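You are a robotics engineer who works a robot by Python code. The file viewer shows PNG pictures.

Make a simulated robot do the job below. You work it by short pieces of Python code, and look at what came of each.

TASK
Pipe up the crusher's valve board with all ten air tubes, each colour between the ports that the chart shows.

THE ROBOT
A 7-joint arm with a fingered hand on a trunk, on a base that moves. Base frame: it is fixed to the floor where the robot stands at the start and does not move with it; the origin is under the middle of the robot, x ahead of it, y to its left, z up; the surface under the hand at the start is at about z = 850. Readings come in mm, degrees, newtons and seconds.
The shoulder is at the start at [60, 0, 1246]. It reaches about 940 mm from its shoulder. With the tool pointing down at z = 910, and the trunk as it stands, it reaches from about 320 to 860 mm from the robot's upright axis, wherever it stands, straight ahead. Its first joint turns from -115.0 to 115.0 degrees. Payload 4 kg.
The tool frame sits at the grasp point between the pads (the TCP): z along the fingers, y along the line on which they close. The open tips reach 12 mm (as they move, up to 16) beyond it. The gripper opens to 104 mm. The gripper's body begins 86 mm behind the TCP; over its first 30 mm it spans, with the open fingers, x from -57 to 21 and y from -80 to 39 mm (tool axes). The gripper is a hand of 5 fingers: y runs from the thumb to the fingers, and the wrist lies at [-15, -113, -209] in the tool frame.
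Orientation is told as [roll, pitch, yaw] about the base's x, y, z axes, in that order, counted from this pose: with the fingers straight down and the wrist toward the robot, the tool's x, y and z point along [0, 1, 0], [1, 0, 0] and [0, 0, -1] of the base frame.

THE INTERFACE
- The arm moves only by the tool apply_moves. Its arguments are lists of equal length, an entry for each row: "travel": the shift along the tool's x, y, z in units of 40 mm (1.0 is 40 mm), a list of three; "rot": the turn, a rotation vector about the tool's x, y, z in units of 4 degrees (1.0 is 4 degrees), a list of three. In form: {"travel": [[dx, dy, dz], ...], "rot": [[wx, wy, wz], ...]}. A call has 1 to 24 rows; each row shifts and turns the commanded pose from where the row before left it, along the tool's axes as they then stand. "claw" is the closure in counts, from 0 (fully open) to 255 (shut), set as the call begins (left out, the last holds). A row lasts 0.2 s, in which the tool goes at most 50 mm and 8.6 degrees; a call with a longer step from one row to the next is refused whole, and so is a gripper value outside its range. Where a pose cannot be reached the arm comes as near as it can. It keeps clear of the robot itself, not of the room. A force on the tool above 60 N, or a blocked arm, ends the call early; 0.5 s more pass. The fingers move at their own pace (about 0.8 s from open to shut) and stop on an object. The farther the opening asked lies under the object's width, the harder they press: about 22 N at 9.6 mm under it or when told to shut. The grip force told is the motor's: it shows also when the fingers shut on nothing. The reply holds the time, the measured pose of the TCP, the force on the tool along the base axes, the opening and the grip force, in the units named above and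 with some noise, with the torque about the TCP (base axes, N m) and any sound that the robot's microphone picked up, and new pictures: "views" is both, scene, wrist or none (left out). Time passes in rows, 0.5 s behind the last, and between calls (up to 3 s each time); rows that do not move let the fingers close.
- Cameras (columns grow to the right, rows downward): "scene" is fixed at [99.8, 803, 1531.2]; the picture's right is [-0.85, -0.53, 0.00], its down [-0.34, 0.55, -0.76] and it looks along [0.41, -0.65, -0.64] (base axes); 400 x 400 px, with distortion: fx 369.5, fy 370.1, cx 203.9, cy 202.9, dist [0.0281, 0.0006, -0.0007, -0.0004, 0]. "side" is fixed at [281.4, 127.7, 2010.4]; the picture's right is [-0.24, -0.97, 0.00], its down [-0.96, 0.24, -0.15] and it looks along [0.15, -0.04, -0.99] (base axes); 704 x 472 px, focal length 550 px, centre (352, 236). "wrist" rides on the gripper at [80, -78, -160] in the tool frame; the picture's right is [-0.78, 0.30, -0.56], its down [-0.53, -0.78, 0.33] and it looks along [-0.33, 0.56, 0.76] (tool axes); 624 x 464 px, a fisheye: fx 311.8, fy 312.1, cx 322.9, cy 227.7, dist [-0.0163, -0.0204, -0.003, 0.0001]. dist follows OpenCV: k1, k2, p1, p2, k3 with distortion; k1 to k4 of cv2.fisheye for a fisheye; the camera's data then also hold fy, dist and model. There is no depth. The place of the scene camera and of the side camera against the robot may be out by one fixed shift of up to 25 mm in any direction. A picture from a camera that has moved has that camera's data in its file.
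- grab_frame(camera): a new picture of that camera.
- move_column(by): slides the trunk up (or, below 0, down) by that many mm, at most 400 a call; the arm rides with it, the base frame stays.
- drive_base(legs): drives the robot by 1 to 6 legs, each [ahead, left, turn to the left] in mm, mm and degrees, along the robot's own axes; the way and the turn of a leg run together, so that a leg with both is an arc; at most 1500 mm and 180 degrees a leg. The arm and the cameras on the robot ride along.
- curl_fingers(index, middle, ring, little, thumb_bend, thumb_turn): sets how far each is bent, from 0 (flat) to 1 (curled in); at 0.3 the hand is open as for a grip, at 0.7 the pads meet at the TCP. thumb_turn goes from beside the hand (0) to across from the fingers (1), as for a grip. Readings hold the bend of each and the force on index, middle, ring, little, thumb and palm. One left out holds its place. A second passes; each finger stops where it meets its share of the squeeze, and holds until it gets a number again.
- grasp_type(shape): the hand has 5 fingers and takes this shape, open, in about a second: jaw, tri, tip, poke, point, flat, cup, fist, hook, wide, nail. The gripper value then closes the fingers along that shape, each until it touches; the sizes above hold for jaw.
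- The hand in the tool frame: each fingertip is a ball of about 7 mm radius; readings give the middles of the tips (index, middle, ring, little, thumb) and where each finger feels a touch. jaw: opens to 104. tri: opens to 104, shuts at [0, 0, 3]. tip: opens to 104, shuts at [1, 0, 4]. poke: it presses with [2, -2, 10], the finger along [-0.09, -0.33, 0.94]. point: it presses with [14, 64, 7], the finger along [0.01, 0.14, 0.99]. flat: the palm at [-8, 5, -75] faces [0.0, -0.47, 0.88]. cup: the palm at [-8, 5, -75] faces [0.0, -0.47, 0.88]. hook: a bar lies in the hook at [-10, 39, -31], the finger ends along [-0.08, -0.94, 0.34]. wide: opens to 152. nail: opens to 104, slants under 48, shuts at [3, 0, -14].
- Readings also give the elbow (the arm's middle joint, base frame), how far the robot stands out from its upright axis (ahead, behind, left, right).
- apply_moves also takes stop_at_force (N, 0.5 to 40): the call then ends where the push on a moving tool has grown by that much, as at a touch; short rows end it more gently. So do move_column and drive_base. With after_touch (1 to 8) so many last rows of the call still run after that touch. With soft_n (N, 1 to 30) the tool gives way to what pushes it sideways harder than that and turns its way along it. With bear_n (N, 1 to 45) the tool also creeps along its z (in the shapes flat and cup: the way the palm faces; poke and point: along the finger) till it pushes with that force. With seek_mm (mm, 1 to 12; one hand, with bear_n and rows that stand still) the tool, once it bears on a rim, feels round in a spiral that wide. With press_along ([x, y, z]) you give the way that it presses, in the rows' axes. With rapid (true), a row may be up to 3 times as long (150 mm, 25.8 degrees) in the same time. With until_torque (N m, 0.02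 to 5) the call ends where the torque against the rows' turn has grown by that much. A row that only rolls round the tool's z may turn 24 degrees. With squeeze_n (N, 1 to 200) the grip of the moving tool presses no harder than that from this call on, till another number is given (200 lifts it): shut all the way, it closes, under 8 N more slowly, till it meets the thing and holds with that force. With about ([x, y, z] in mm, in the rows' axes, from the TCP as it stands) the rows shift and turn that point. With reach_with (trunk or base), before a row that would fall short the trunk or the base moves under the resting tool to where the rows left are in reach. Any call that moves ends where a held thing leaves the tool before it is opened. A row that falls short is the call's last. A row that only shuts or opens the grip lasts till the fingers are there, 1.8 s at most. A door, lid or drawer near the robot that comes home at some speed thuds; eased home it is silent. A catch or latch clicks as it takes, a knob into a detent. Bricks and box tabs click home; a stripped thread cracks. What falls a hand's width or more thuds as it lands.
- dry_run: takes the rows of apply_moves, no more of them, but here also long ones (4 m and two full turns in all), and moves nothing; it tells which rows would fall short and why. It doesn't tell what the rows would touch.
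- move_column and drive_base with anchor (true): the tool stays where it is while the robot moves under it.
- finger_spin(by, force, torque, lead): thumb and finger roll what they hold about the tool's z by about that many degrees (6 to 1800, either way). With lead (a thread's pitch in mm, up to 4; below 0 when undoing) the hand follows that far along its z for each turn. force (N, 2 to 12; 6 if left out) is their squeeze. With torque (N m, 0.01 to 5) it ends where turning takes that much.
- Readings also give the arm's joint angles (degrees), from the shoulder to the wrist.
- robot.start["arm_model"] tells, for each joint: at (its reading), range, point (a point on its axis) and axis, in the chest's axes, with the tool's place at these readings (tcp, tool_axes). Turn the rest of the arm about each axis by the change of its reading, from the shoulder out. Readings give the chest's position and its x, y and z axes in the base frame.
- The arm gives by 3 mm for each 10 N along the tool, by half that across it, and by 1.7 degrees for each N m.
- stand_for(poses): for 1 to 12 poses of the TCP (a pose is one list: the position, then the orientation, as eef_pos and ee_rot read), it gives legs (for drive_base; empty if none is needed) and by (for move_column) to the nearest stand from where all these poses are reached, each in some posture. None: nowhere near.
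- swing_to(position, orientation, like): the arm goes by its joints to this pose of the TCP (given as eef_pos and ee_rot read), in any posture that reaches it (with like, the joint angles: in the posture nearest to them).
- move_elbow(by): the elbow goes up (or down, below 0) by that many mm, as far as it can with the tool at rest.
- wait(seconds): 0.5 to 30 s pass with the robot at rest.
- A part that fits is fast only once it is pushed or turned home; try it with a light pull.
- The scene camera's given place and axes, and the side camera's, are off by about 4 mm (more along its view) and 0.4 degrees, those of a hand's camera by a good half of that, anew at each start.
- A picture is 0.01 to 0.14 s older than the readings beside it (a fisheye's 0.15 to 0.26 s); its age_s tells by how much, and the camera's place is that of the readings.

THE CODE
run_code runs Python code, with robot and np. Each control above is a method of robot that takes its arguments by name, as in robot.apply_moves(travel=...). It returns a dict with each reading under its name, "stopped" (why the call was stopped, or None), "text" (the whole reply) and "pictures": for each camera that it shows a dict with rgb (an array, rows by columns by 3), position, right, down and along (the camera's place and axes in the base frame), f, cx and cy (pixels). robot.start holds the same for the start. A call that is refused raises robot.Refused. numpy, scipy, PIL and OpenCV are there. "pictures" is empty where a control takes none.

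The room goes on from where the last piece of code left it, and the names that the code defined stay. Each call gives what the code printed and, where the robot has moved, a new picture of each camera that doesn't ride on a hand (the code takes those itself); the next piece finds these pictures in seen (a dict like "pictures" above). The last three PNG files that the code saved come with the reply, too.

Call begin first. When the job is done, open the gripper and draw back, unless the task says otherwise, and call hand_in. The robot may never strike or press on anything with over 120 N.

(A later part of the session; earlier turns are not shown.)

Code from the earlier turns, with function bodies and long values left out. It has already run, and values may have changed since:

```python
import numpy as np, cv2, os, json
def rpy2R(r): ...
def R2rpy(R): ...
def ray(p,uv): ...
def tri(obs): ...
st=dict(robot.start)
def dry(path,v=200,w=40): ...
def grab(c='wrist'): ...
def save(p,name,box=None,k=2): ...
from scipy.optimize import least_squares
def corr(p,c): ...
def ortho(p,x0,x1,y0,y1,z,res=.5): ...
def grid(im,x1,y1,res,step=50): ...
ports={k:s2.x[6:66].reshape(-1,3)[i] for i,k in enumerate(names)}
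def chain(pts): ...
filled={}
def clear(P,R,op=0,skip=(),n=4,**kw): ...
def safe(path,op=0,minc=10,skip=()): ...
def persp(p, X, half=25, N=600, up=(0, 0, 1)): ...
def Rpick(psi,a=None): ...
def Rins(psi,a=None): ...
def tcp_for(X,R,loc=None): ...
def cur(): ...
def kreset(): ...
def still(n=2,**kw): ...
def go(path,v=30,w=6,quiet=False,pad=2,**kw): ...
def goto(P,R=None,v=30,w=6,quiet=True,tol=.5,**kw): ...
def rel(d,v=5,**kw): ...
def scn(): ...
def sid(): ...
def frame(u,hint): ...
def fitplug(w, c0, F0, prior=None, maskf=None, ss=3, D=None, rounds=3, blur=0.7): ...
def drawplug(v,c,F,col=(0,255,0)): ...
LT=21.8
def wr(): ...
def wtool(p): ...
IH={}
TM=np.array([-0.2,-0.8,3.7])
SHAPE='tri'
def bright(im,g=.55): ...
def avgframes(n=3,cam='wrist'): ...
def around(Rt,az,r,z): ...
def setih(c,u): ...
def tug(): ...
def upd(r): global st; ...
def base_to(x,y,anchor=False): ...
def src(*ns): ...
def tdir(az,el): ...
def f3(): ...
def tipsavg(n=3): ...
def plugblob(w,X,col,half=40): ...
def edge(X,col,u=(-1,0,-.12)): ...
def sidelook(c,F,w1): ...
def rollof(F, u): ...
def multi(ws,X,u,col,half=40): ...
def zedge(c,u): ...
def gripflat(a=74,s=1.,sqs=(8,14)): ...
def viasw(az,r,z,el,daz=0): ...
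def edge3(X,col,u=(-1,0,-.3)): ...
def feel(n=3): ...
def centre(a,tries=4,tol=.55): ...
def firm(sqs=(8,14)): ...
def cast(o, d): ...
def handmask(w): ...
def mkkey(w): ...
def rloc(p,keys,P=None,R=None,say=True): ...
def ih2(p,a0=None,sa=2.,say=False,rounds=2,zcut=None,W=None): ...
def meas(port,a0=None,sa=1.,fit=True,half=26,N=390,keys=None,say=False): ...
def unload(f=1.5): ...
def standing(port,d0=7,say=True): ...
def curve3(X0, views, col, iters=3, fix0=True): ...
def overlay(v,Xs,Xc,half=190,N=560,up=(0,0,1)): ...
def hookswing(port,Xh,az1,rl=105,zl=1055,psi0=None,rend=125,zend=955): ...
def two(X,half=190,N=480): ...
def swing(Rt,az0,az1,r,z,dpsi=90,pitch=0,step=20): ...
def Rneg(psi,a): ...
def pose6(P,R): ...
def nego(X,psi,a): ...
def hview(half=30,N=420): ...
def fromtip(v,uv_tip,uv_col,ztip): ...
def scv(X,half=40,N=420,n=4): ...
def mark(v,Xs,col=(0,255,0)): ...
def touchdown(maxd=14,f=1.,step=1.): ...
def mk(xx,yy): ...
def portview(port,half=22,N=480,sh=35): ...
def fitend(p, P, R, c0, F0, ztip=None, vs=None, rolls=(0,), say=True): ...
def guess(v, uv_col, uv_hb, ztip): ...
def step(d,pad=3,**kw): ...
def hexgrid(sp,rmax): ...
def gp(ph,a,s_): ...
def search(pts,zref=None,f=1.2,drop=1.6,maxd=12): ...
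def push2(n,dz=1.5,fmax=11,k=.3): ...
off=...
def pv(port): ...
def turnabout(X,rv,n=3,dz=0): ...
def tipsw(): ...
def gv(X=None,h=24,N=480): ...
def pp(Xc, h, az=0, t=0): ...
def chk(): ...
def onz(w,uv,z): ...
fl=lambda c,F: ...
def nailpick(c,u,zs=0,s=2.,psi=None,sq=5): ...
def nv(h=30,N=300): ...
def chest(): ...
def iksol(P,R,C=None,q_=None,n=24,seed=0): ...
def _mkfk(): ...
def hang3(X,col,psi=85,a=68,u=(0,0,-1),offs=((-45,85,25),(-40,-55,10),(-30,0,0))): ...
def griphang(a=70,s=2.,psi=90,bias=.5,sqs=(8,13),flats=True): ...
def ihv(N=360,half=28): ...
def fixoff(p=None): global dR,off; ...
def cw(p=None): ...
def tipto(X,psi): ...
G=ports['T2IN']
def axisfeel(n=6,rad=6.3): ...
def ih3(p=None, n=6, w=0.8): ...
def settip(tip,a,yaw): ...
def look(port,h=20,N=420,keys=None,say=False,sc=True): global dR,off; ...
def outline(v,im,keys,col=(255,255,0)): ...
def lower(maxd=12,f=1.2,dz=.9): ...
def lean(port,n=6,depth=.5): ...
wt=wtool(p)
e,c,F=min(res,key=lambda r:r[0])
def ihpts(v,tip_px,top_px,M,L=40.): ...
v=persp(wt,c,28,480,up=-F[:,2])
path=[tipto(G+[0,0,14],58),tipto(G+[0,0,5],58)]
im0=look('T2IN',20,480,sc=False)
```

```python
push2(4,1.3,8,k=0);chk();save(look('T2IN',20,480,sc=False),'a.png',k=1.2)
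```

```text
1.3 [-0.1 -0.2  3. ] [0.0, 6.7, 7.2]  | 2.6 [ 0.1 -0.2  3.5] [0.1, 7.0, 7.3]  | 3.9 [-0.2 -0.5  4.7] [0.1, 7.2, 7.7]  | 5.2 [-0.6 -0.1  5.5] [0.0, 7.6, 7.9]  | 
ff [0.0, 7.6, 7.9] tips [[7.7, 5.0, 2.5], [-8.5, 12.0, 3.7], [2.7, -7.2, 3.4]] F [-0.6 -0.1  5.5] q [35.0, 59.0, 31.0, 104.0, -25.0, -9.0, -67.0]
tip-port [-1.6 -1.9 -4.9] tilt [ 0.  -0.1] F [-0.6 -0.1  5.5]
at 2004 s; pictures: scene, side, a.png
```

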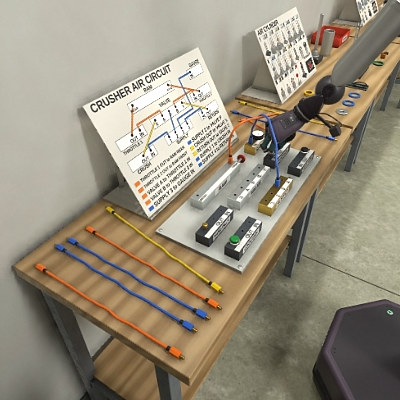

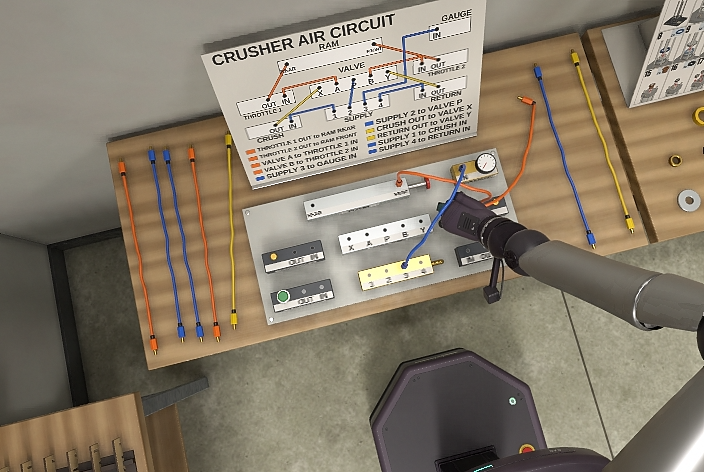

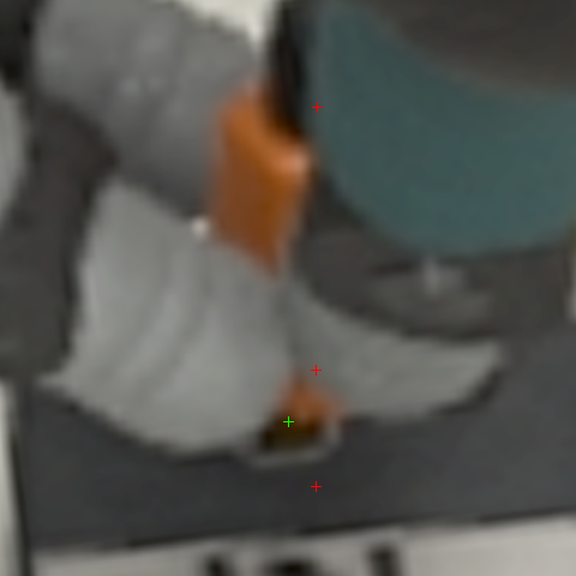

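```python
still(3,squeeze_n=13);chk();print((tipsw()+off-G).round(1).tolist())
ok=push2(7,1.3,15,k=0);chk();still(2);print((tipsw()+off-G).round(1).tolist());save(look('T2IN',20,480,sc=False),'a.png',k=1.2)
```

```text
ff [0.0, 10.2, 12.3] tips [[7.6, 3.5, 1.8], [-9.7, 12.4, 5.1], [2.7, -7.2, 3.4]] F [-0.6 -0.3  5.9] q [35.0, 59.0, 31.0, 104.0, -25.0, -9.0, -67.0]
[[-10.5, 6.7, 17.6], [8.8, 5.5, 21.6], [-11.8, -5.0, 19.1]]
1.3 [-1.8 -0.5  5.9] [0.0, 10.1, 13.3]  | 2.6 [-1.6 -0.   7.5] [0.1, 10.2, 13.3]  | 3.9 [-1.5 -0.3  9.2] [0.0, 10.7, 13.9]  | 5.2 [-1.8 -0.  10.6] [0.1, 11.3, 14.0]  | 6.5 [-1.8  0.1 11.6] [0.0, 11.5, 14.7]  | 7.8 [-2.  -0.1 12.1] [0.0, 11.4, 15.0]  | >> ['heard: snap']
9.1 [-1.1  0.8 10. ] [0.1, 11.8, 14.3] ['heard: snap'] | 
ff [0.1, 11.8, 14.3] tips [[7.6, 3.5, 1.8], [-9.5, 11.8, 4.4], [1.9, -6.3, 2.4]] F [-1.1  0.8 10. ] q [35.0, 60.0, 31.0, 104.0, -25.0, -9.0, -67.0]
[[-10.5, 6.6, 9.0], [8.2, 4.8, 14.2], [-11.0, -4.4, 11.7]]
tip-port [ -1.2  -1.4 -11.9] tilt [ 0.2 -0.1] F [-1.4  1.4  9.3]
at 2012 s; pictures: scene, side, a.png
```

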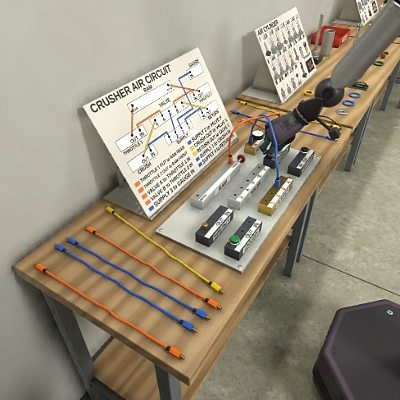

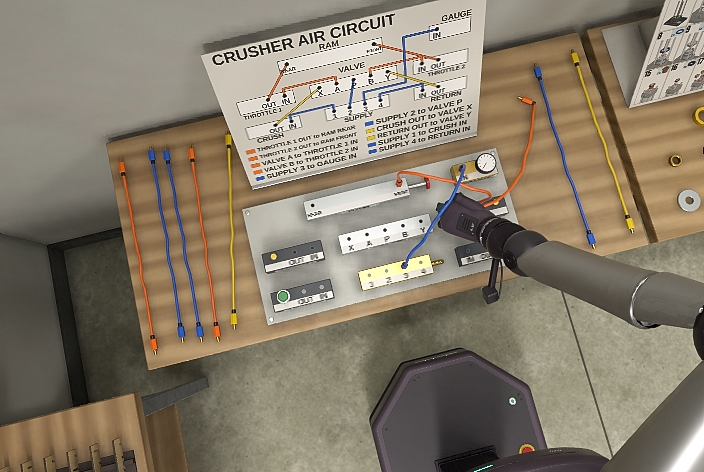

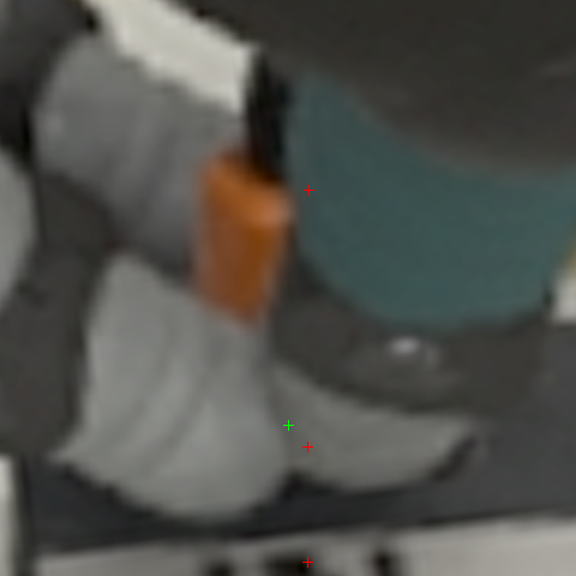

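```python
tug();still(3,claw=222);still(3,claw=205);f3();IH['held']=False
p_,R_=cur();path=[(p_+[-8,3,14],R_),(p_+[-35,8,32],R_),(p_+[-100,-5,75],R_),(p_+[-160,-60,130],R_)]
if safe(path,op=10,minc=1): go(path,v=8,quiet=True,stop_at_force=4)
filled['T2IN']='o';still(2);save(two([470,-200,920],190,600),'a.png',k=1);save(bright(grab()['rgb'],.7),'b.png',k=1.3)
```

```text
pull [3.7, -0.1, -2.6] []
bend [0.63, 0.62, 0.62] ff [2.8, 0.0, 0.0] tips [[8.8, 15.9, 3.7], [-9.1, 16.8, 4.4], [-0.1, -17.7, 2.6]] ['touch: [[11.9, 17.2, 11.8], -, -, -, -]'] F [0.3, -0.4, 2.7]
at 2028 s; pictures: scene, side, a.png, b.png
```

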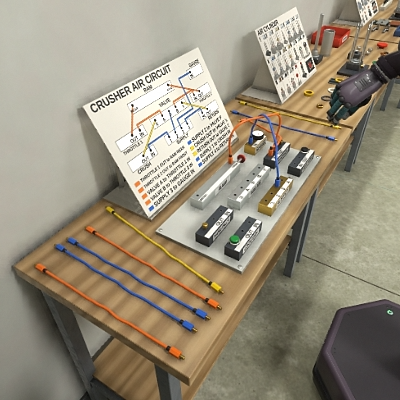

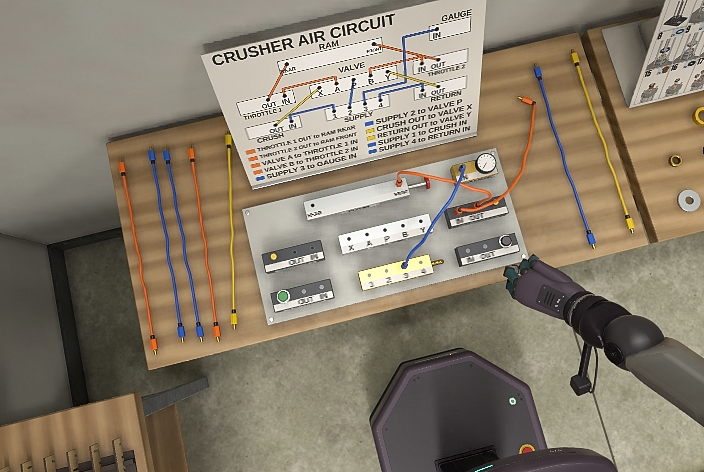

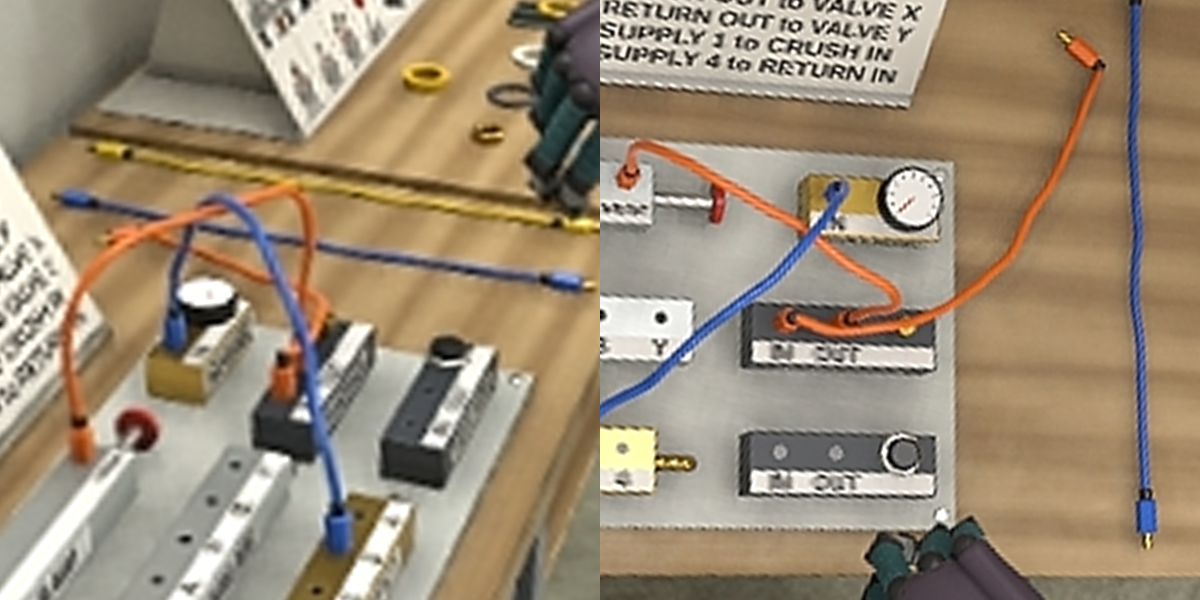

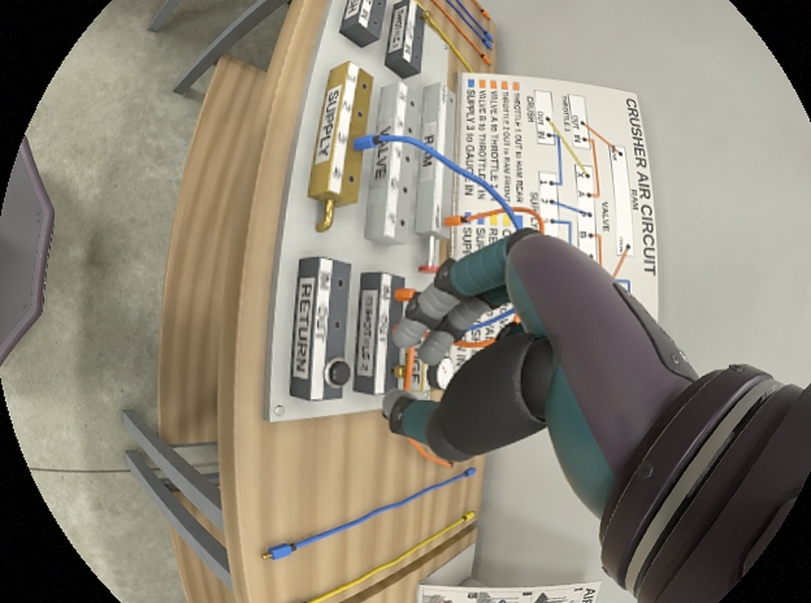

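```python
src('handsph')
NM=np.array([3.2,-2.,-14.])
for a in (45,52,58,65,72):
    R=Rpick(-50,a);print(a,clear(tcp_for([625,-355,857],R,NM),R,op=10,n=7))
s=corr(avgframes(3,'side'),csd) if 'csd' in globals() else sid()
save(grid(ortho(sid(),560,700,-420,-280,856,.25),700,-280,.25),'a.png',k=1)
```

```text
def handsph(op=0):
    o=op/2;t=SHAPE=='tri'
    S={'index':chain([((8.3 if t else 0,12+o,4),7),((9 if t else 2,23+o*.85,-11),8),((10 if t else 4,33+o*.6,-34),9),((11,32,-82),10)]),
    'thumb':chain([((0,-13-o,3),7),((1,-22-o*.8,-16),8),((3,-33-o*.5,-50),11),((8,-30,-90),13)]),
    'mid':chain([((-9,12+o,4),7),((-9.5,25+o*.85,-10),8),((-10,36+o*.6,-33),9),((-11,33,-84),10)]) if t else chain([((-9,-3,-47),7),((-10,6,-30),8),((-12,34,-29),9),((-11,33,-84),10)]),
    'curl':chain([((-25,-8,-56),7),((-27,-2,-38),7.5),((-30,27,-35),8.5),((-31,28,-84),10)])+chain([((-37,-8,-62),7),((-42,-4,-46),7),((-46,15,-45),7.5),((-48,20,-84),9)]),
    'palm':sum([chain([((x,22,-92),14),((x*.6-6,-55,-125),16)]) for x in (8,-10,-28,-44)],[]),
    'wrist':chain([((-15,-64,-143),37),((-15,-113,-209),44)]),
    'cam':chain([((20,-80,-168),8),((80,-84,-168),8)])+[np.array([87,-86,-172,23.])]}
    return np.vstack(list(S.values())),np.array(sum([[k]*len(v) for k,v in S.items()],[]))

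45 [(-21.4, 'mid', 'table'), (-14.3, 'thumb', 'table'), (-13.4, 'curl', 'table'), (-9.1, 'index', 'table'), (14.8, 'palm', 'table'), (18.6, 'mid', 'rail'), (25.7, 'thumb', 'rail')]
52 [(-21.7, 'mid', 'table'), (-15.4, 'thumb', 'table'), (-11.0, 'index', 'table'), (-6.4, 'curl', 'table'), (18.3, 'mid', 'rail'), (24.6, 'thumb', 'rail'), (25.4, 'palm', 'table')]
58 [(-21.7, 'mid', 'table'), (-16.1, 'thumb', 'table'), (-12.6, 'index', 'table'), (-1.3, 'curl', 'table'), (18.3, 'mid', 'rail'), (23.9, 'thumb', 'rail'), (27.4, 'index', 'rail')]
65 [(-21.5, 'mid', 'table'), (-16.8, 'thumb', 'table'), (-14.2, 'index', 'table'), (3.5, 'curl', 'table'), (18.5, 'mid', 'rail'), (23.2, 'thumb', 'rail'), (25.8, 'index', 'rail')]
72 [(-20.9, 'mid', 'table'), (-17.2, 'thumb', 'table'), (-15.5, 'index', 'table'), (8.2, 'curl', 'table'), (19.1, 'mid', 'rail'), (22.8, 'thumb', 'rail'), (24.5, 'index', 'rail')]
at 2028 s; pictures: a.png
```

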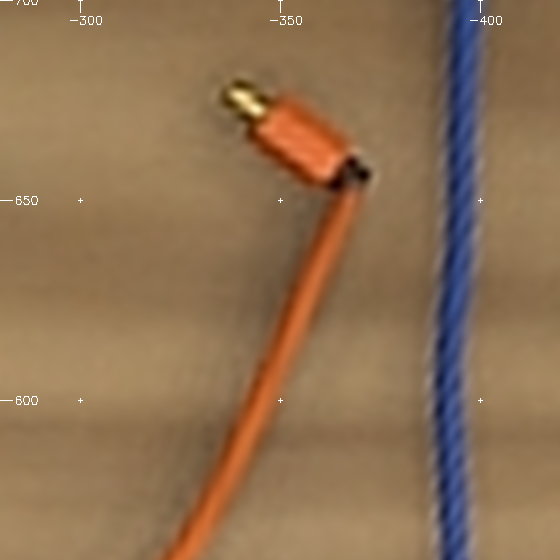

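```python
def handsph(op=0):
    o=op/2;t=SHAPE=='tri'
    if SHAPE=='nail':
        S={'index':chain([((2.5,12+o,-14),7),((4,33+o,-15),7.5),((8,48+o*.7,-40),9),((11,32,-82),10)]),'thumb':chain([((2.5,-13-o,-14),7),((2,-36-o,-14),8),((4,-42-o*.5,-52),11),((8,-30,-90),13)])}
    else:
        S={'index':chain([((8.3 if t else 0,12+o,4),7),((9 if t else 2,23+o*.85,-11),8),((10 if t else 4,33+o*.6,-34),9),((11,32,-82),10)]),
    'thumb':chain([((0,-13-o,3),7),((1,-22-o*.8,-16),8),((3,-33-o*.5,-50),11),((8,-30,-90),13)])}
    S.update({'mid':chain([((-9,12+o,4),7),((-9.5,25+o*.85,-10),8),((-10,36+o*.6,-33),9),((-11,33,-84),10)]) if t else chain([((-9,-3,-50),7),((-10,6,-33),8),((-12,34,-32),9),((-11,33,-84),10)]),
    'curl':chain([((-25,-8,-56),7),((-27,-2,-38),7.5),((-30,27,-35),8.5),((-31,28,-84),10)])+chain([((-37,-8,-62),7),((-42,-4,-46),7),((-46,15,-45),7.5),((-48,20,-84),9)]),
    'palm':sum([chain([((x,22,-92),14),((x*.6-6,-55,-125),16)]) for x in (8,-10,-28,-44)],[]),
    'wrist':chain([((-15,-64,-143),37),((-15,-113,-209),44)]),
    'cam':chain([((20,-80,-168),8),((80,-84,-168),8)])+[np.array([87,-86,-172,23.])]})
    return np.vstack(list(S.values())),np.array(sum([[k]*len(v) for k,v in S.items()],[]))
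def shape(s,claw):
    global SHAPE
    upd(robot.grasp_type(shape=s));SHAPE=s;still(3,claw=claw)
shape('nail',190)
Rp=Rpick(-35,65);Pp=tcp_for([664,-357,857],Rp,NM);print(clear(Pp,Rp,op=12,n=6))
Ri=Rins(25,65);Pi=tcp_for(ports['B']+[0,0,16],Ri,NM);print(clear(Pi,Ri,op=2,n=6))
for C in ([-140,-100,1240],[-40,-150,1240],[0,-200,1200]):
    print(C)
    for nm,P,R in (('pick',Pp,Rp),('B',Pi,Ri)):
        for o in iksol(P,R,C,n=12)[:3]: print(' ',nm,round(o[0]),o[1].round(),o[2].round())
print(st['joint angles'])
```

```text
[(-1.5, 'thumb', 'table'), (-0.3, 'index', 'table'), (3.5, 'curl', 'table'), (7.9, 'mid', 'table'), (38.5, 'thumb', 'rail'), (39.7, 'index', 'rail')]
[(8.8, 'thumb', 'valve'), (9.4, 'index', 'valve'), (11.9, 'thumb', 'P_S3'), (21.5, 'cam', 'plate'), (22.3, 'cam', 'supply'), (22.4, 'index', 'ram')]
[-140, -100, 1240]
  pick 17 [27. 99. 14. 19. 14. 23. -2.] [ 227. -257. 1186.]
  pick 17 [ 23.  99. -10.  19.  46.  25. -10.] [ 238. -235. 1187.]
  pick 12 [  35.  108.   90.   19.   97.  -30. -160.] [ 193. -288. 1131.]
  B 57 [-43.  75. -18.  95.  67. -49. -77.] [ 165.  132. 1333.]
  B 53 [ -48.   76.  -24.   95. -111.   45.  105.] [ 148.  153. 1323.]
  B 53 [-29.  72.  -2.  95.  58. -62. -85.] [ 210.   63. 1348.]
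[-40, -150, 1240]
  pick 65 [ 43.  83.  32.  67.  41.  -6. -48.] [ 275. -385. 1280.]
  pick 65 [ 36.  80.  21.  67. -30.  -5.  35.] [ 297. -354. 1299.]
  pick 65 [ 32.  79.  13.  67. -53.  -8.  65.] [ 311. -332. 1307.]
  B 47 [ -60.   73.  -18.  105. -100.   53.  106.] [ 189.  140. 1340.]
  B 47 [-54.  72. -12. 105.  76. -58. -75.] [ 217.  119. 1349.]
  B 36 [-30.  72.  13. 105.  62. -79. -84.] [ 306.   20. 1348.]
[0, -200, 1200]
  pick 68 [ -0.  73. -30.  84. -47. -32.  99.] [ 394. -199. 1303.]
  pick 68 [  9.  69. -17.  84. -46. -25.  85.] [ 383. -250. 1325.]
  pick 68 [ 25.  68.   6.  84. -30. -16.  51.] [ 353. -336. 1334.]
  B 45 [-63.  65. -12. 107. -93.  59.  98.] [ 204.   84. 1347.]
  B 45 [-63.  65. -12. 107.  88. -59. -82.] [ 202.   85. 1347.]
  B 40 [-46.  65.   7. 107.  77. -75. -84.] [ 280.   27. 1351.]
[82.6, 41.1, 62.8, 132.6, -37.3, 2.9, -65.3]
at 2031 s; pictures: scene, side
```

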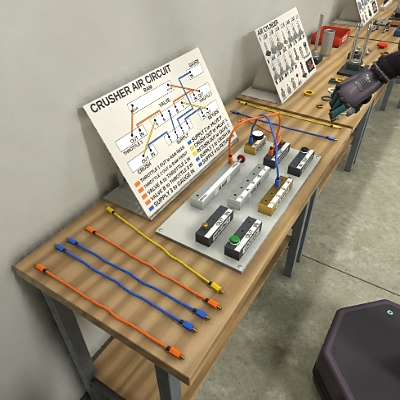

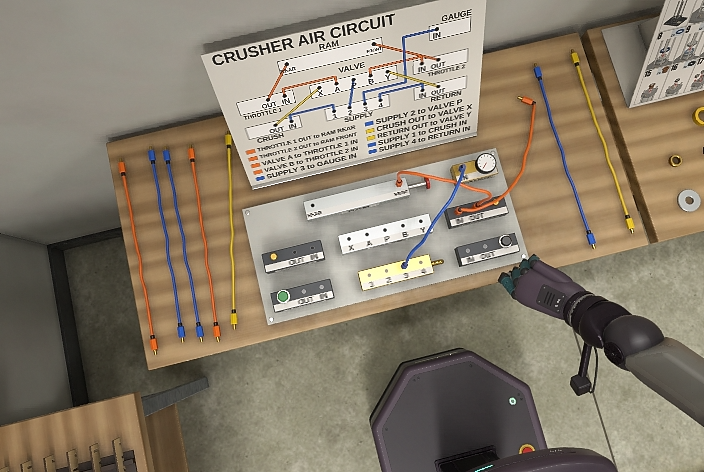

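```python
path=[(np.array([340,-340,1050.]),rpy2R([0,0,30]))]
if safe(path,op=12):
    go(path,quiet=True);base_to(-50,-130,anchor=True)
    path=[(np.array([560,-380,980.]),rpy2R([15,0,-20])),(Pp+[-6,-12,38],Rp)]
    if safe(path,op=12): go(path,quiet=True);goto(*path[-1]);still(1)
def flatfit(X,u,zs=850):
    w=wr();fl=lambda c,F:np.array([(c[2]-zs-6)/.15,F[2,2]/.003,F[2,0]/.01])
    c,F,e=fitplug(w,np.array([X[0],X[1],zs+6.]),frame(u,np.cross(u,[0,0,1])),prior=fl,rounds=4);print('flat',c,'az %.1f e %.2f'%(np.degrees(np.arctan2(F[1,2],F[0,2])),e))
    return c,F,bright(drawplug(persp(w,c,40,400),c,F),.8)
c,F,im=flatfit([666,-355],tdir(55,0));save(im,'a.png',k=1);print(st['joint angles'])
```

```text
base [-53.4, -129.9, 0.3] [341.5, -338.5, 1049.1]
flat [ 665.4 -354.6  855.9] az 53.3 e 0.17
[42.2, 78.0, 27.0, 65.7, 5.4, 1.2, -7.2]
at 2043 s; pictures: scene, side, a.png
```

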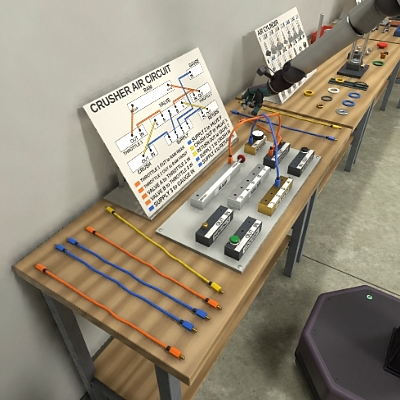

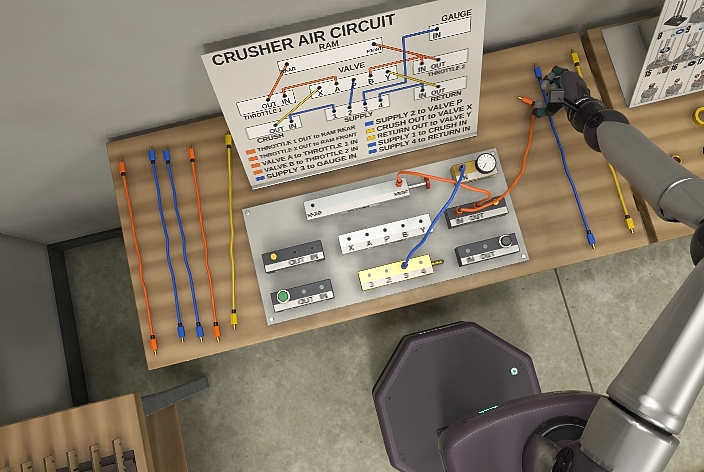

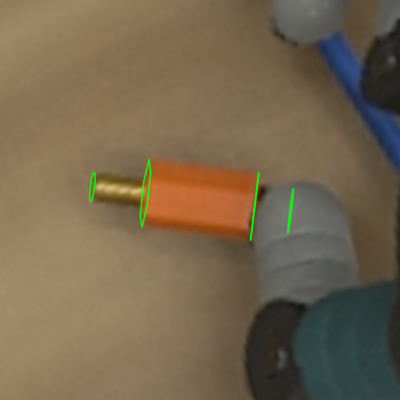

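```python
NO=np.array([1.8,-.8,-14.])
def nv(h=32,N=330):
    wt=wtool(grab());return bright(persp(wt,[6,-2,-11],h,N,up=(-1,0,0))['rgb'],.8)
def nailpick2(c,u,a=65,s=3.5,zs=850,sq=6,lift=20,claw=194):
    u=np.array([u[0],u[1],0.]);u/=np.linalg.norm(u);R=Rpick(np.degrees(np.arctan2(u[1],u[0]))-90,a)
    X=np.array([c[0],c[1],zs])-u*(s+1.);dn=(R.T@[0,0,-1]).tolist()
    path=[(tcp_for(X+[0,0,35],R,NO),R),(tcp_for(X+[0,0,16],R,NO),R)]
    if not safe(path,op=12,minc=3): return None
    go(path[:1],v=12,quiet=True,claw=claw);goto(*path[1],v=5,tol=.4);im=[nv()]
    n=13;r=upd(robot.apply_moves(travel=[(np.array(dn)/40).tolist()]*n,rot=[[0,0,0]]*n,stop_at_force=3));kreset();z=(cur()[0]+R@NO)[2]-zs;print('tips z %.1f'%z,st['finger forces'])
    if z>9.5: rel([0,0,10],quiet=True);return im+[nv()]
    still(3,bear_n=3,press_along=dn);still(8,claw=255,squeeze_n=sq,bear_n=3,press_along=dn);f3();im.append(nv())
    rel([0,0,lift],v=7,quiet=True);f3();im.append(nv());IH['held']=True
    uu=np.array([np.sin(np.radians(a)),0,np.cos(np.radians(a))]);M=(np.array(st['fingertips'][0])+st['fingertips'][4])/2;IH['F']=frame(uu,[0,1,0]);setih(M+uu*s,uu)
    return im
ims=nailpick2(c,F[:,2])
if ims: save(np.hstack(ims),'a.png',k=1.2)
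```

```text
tips z 7.5 [0.0, 0.0, 0.0, 0.1, 0.9, 0.1]
bend [0.74, 1.0, 0.5] ff [6.9, 0.1, 6.5] tips [[3.6, 9.6, -12.4], [-8.3, -3.6, -56.1], [3.2, -14.0, -14.6]] ['touch: [[2.5, 5.0, -11.7], -, -, -, [2.2, -8.8, -13.0]]'] F [0.2, 0.6, 2.2]
bend [0.74, 0.98, 0.5] ff [2.7, 0.1, 2.7] tips [[3.6, 9.5, -12.4], [-9.7, -3.4, -53.9], [3.8, -13.2, -15.3]] ['touch: [[1.8, 4.4, -10.3], -, -, -, [4.3, -7.5, -10.6]]'] F [0.2, 0.5, -1.0]
at 2053 s; pictures: scene, side, a.png
```

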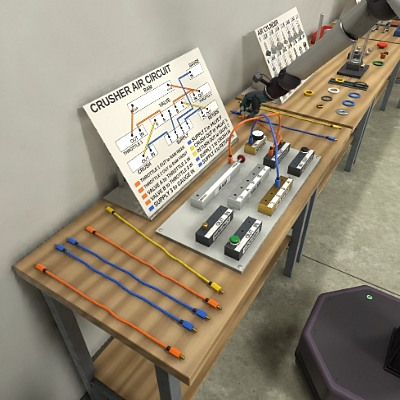

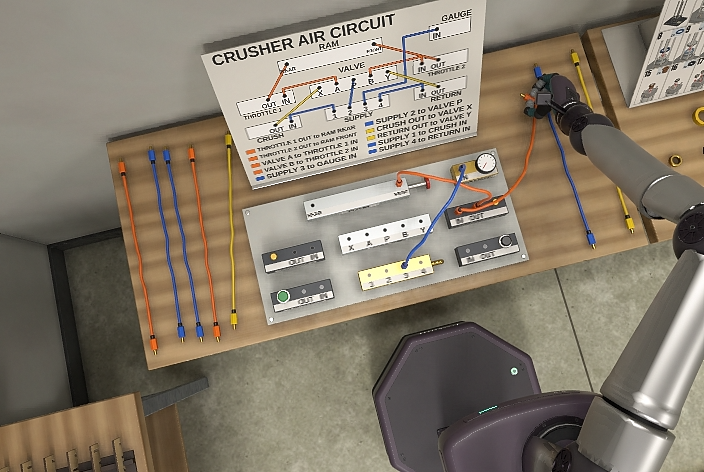

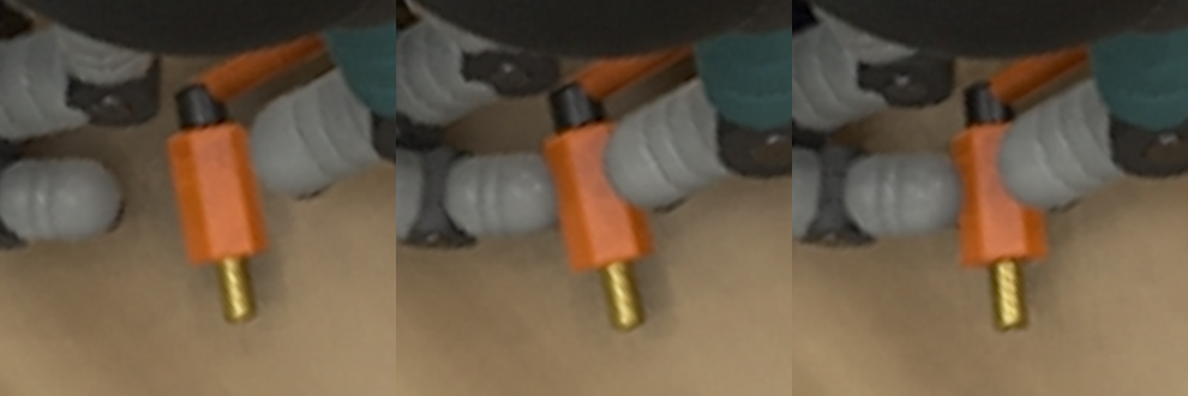

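```python
ims=[nv()]
for i in range(2):
    upd(robot.wait(seconds=2));O,Ff=feel(4);print(O[[0,2]],Ff,[st['fingertips'][j] for j in (0,4)],st['gripper_width'],st['gripper_force']);ims.append(nv())
save(np.hstack(ims),'a.png',k=1.2);save(bright(scv(c+[0,0,20],50,400)['rgb'],.8),'b.png',k=1)
```

```text
[[-1.8 -5.   2.4]
 [ 0.2  5.2  4.3]] [2.7 0.  2.6] [[3.6, 9.5, -12.4], [3.8, -13.2, -15.3]] 6.3 3.1
[[-2.6 -5.2  3.2]
 [ 1.4  6.   5.3]] [2.8 0.  2.6] [[3.6, 9.5, -12.4], [2.8, -14.2, -15.0]] 6.4 2.9
at 2059 s; pictures: scene, side, a.png, b.png
```

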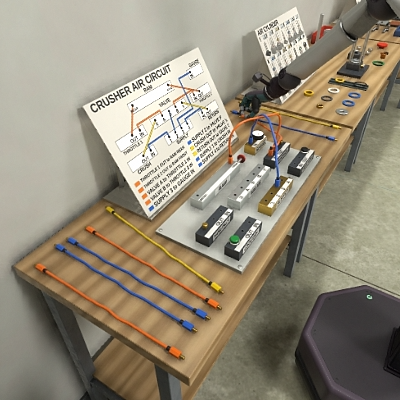

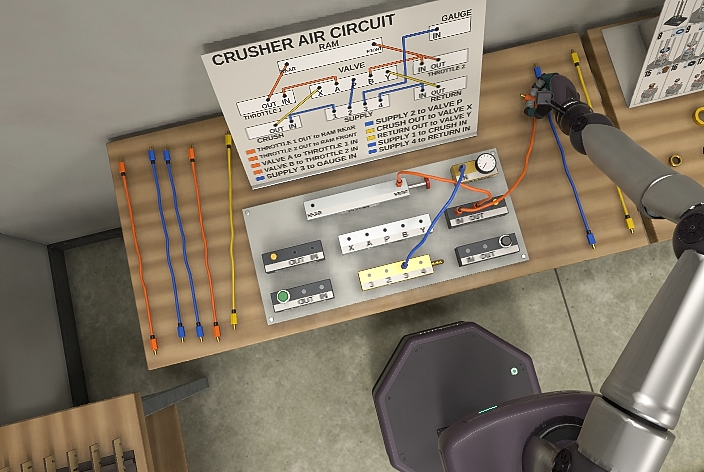

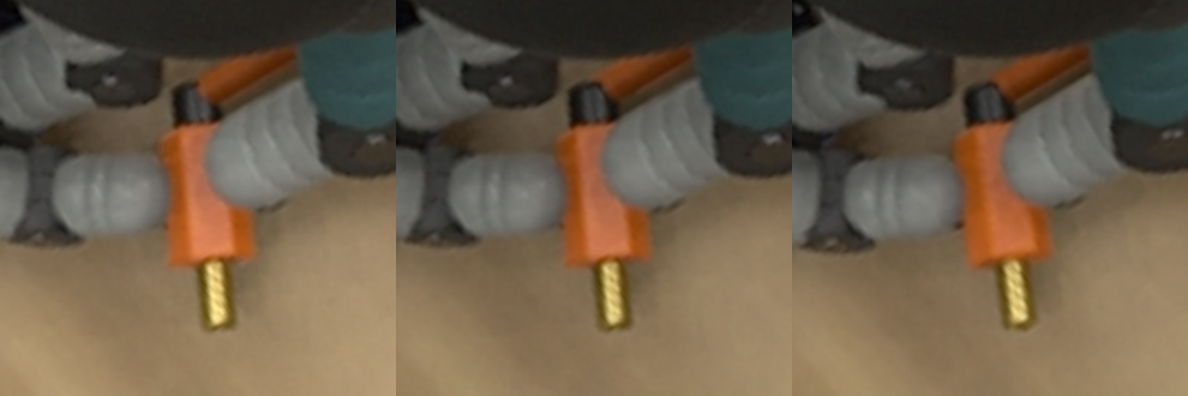

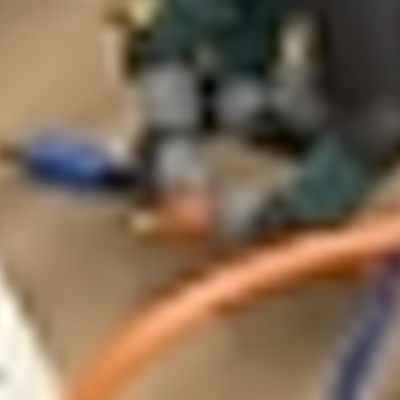

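```python
T=ports['T2IN'];NM=IH['c'].copy()
def wp(az,r,z,ps,a=72):
    R=Rpick(ps,a);return (tcp_for(around(T,az,r,z),R,NM),R)
path=[wp(-50,295,920,-33,67),wp(-65,280,955,-20),wp(-85,275,965,0),wp(-105,275,960,25),wp(-122,275,940,50),wp(-131,285,900,65,80)]
if safe(path,op=3,minc=8):
    go(path,v=9,w=3,quiet=True);chk();print(st['stopped'])
save(np.hstack([nv(N=480),two([400,-260,900],200)]),'a.png',k=1)
```

```text
ff [2.0, 0.0, 2.4] tips [[2.8, 9.2, -12.6], [-8.3, -3.1, -52.7], [3.4, -12.7, -14.6]] F [-0.6 -0.2 -0.5] q [92.0, 79.0, 52.0, 99.0, -35.0, 53.0, -91.0]
None
at 2073 s; pictures: scene, side, a.png
```

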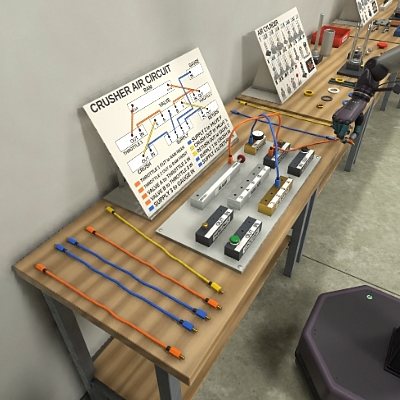

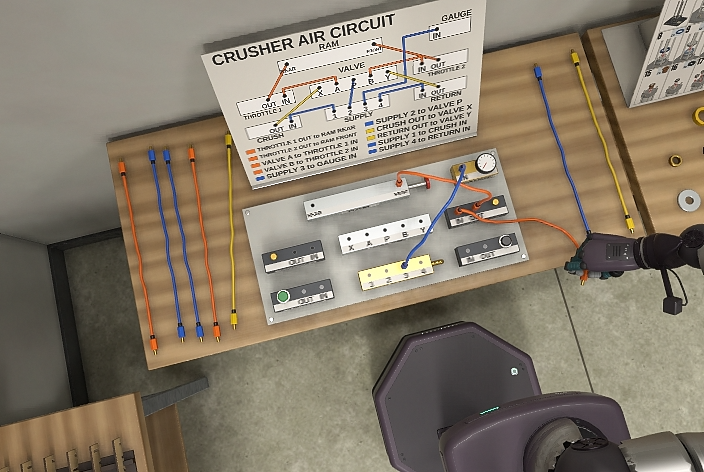

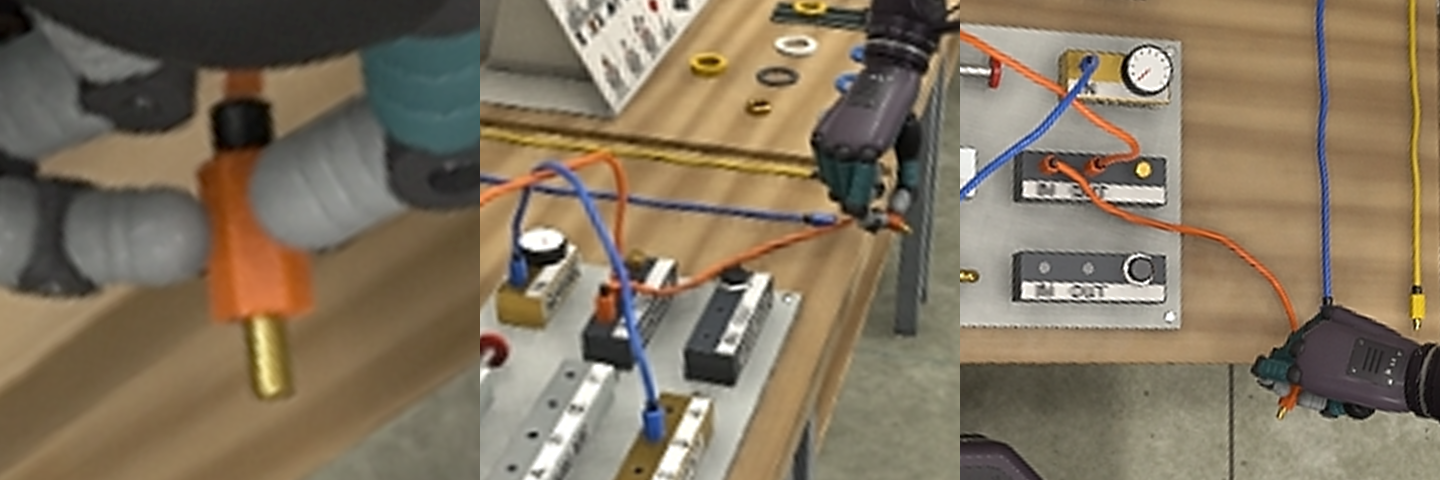

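```python
R=Rpick(65,85);path=[(tcp_for([257,-338,861],R,NM),R)]
if safe(path,op=3,minc=2):
    go(path,v=6,w=3,quiet=True,stop_at_force=3);still(5,claw=170);IH['held']=False;rel([-5,0,60],v=12,quiet=True);still(3)
save(np.hstack([bright(persp(wr(),[275,-345,838],45,400)['rgb'],.8),bright(scv([275,-345,838],60,400)['rgb'],.8)]),'a.png',k=1)
for C in ([-53,-130,1240],[-140,-100,1240]):
    print(C)
    for nm,P,R in (('hang',[275,-345,835],Rins(30,25)),('hang',[275,-345,835],Rins(70,25)),('B',ports['B']+[0,0,20],Rins(-15,25))):
        for o in iksol(P,R,C,n=10)[:2]: print(' ',nm,round(o[0]),o[1].round(),o[2].round())
print(st['joint angles'])
```

```text
[-53, -130, 1240]
  hang 27 [ 50.  68.  -6. 125. -48. -56. -46.] [ 214. -379. 1370.]
  hang 27 [ 66.  68.   7. 125. -48. -45. -59.] [ 139. -426. 1369.]
  hang 41 [ 45.  69. -18. 111. -92. -60. -37.] [ 238. -359. 1367.]
  hang 29 [ 49.  68. -13. 111.  85.  56. 143.] [ 219. -374. 1373.]
  B 50 [-47.  59. -19. 102. -65.  29. 104.] [ 211.   89. 1422.]
  B 50 [-54.  61. -28. 102. -53.  24.  96.] [ 188.  119. 1407.]
[-140, -100, 1240]
  hang 39 [ 34.  68. -13. 113. -48. -52. -26.] [ 187. -282. 1373.]
  hang 39 [ 49.  66.   2. 113. -48. -42. -39.] [ 129. -341. 1381.]
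  hang 54 [ 42.  69. -13.  98. -97. -56. -21.] [ 161. -320. 1364.]
  hang 18 [  94.   88.   50.   98.  -30.   27. -126.] [-103. -448. 1254.]
  B 64 [-42.  65. -27.  88. -46.  24.  81.] [ 155.  114. 1386.]
  B 64 [-34.  62. -15.  88. -64.  31.  91.] [ 178.   72. 1402.]
[97.9, 75.4, 54.4, 107.0, -35.4, 48.7, -93.1]
at 2080 s; pictures: scene, side, a.png
```

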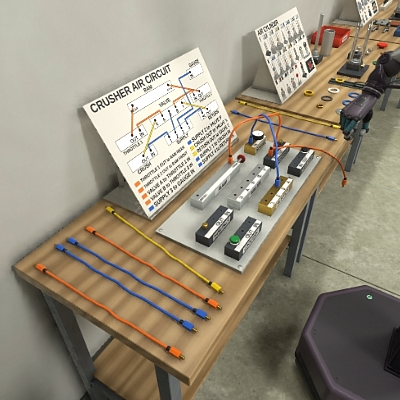

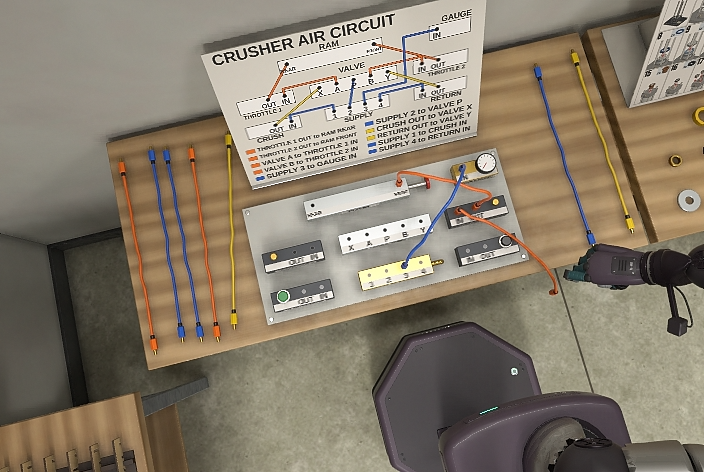

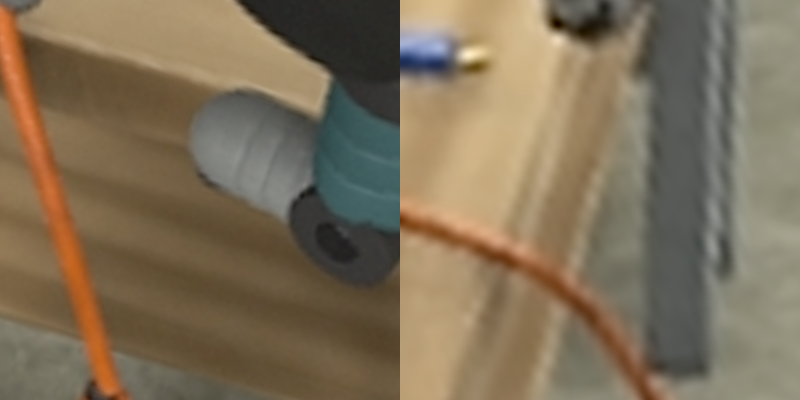

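```python
X,er=tri([(scn(),np.array([344.5,183.])),(sid(),np.array([554,292.]))]);print(X,er)
goto(cur()[0]+[-25,-10,30],v=15);base_to(-140,-100,anchor=True)
Rg=Rins(80,35);P=tcp_for(X+[-50,0,120],Rg,NO);print(dry([(P,Rg)])[:200])
try:
    upd(robot.swing_to(position=P.tolist(),orientation=R2rpy(Rg).tolist(),like=[45,65,-10,100,-97,-56,-35]));kreset();print(st['joint angles'])
except robot.Refused as e: print('refused',e)
still(2,claw=190);save(bright(persp(wr(),X,70,480)['rgb'],.8),'a.png',k=1)
```

```text
[ 244.9 -333.1  735.3] [0.2504310170383303, 0.35292286901254405]
base [-141.2, -99.6, -0.5] [232.0, -346.8, 935.6]
every row is in reach
fingertips at the last pose, as now bent (base frame): [[199.0, -308.0, 856.0], [185.0, -335.0, 890.0], [192.0, -339.0, 906.0], [197.0, -341.0, 917.0], [190.0, -357.0, 857.0]]
[51.3, 69.2, -13.3, 106.0, -100.6, -62.2, -45.5]
at 2089 s; pictures: scene, side, a.png
```

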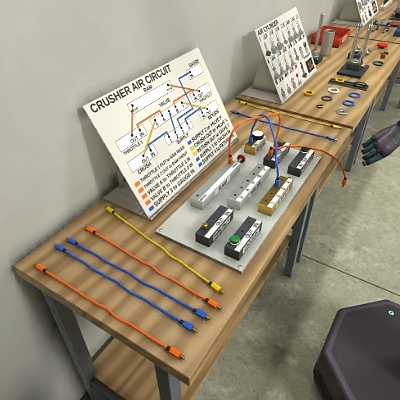

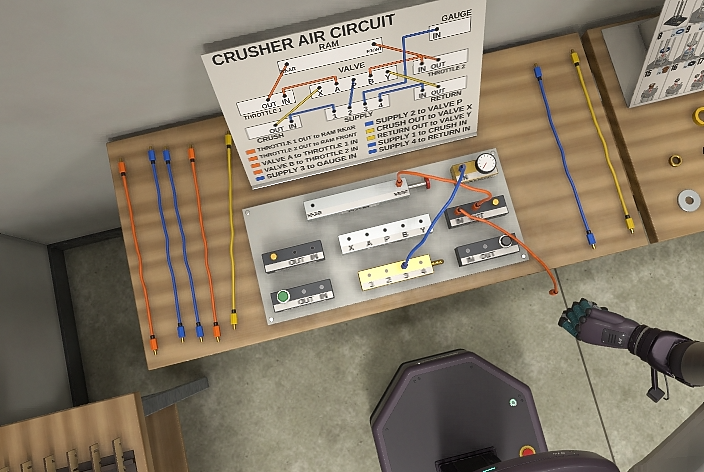

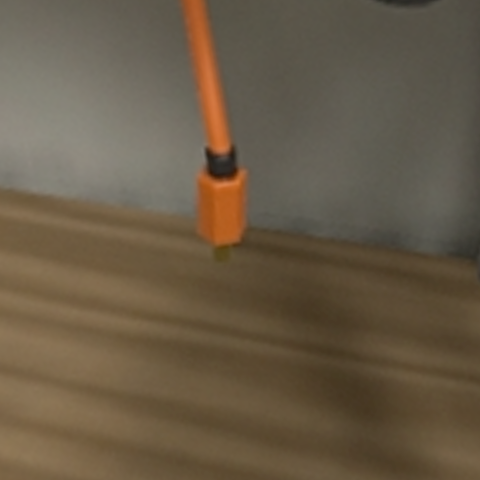

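```python
def hang3(X,col,psi=85,a=45,u=(0,0,-1),offs=((-45,-70,40),(-50,80,25),(-35,12,28))):
    R=Rins(psi,a);fw=tdir(psi-90,0);lf=tdir(psi,0);ws=[];M=NO if SHAPE=='nail' else TM
    poses=[(tcp_for(np.array(X)+fw*o[0]+lf*o[1]+[0,0,o[2]],R,M),R) for o in offs]
    if not safe(poses,op=12,minc=8): return None
    for P,R_ in poses: goto(P,R_,v=25);still(1);ws.append(wr())
    c,F,ims=multi(ws,X,u,col);IH.update(ec=c,eF=F,ws=ws);print('flats az',np.degrees(np.arctan2(F[1,0],F[0,0]))%60);return ims
ims=hang3([246,-328,746],'o',psi=80,a=45)
if ims: save(np.hstack(ims),'a.png',k=1.2)
```

```text
multi [ 246.1 -327.7  746.7] u [  -1.7    0.8 -100. ] px [0.3 0.2 0.4] rolls [5. 1. 4.] e [0.07, 0.11, 0.16]
flats az 26.788534943559398
at 2096 s; pictures: scene, side, a.png
```

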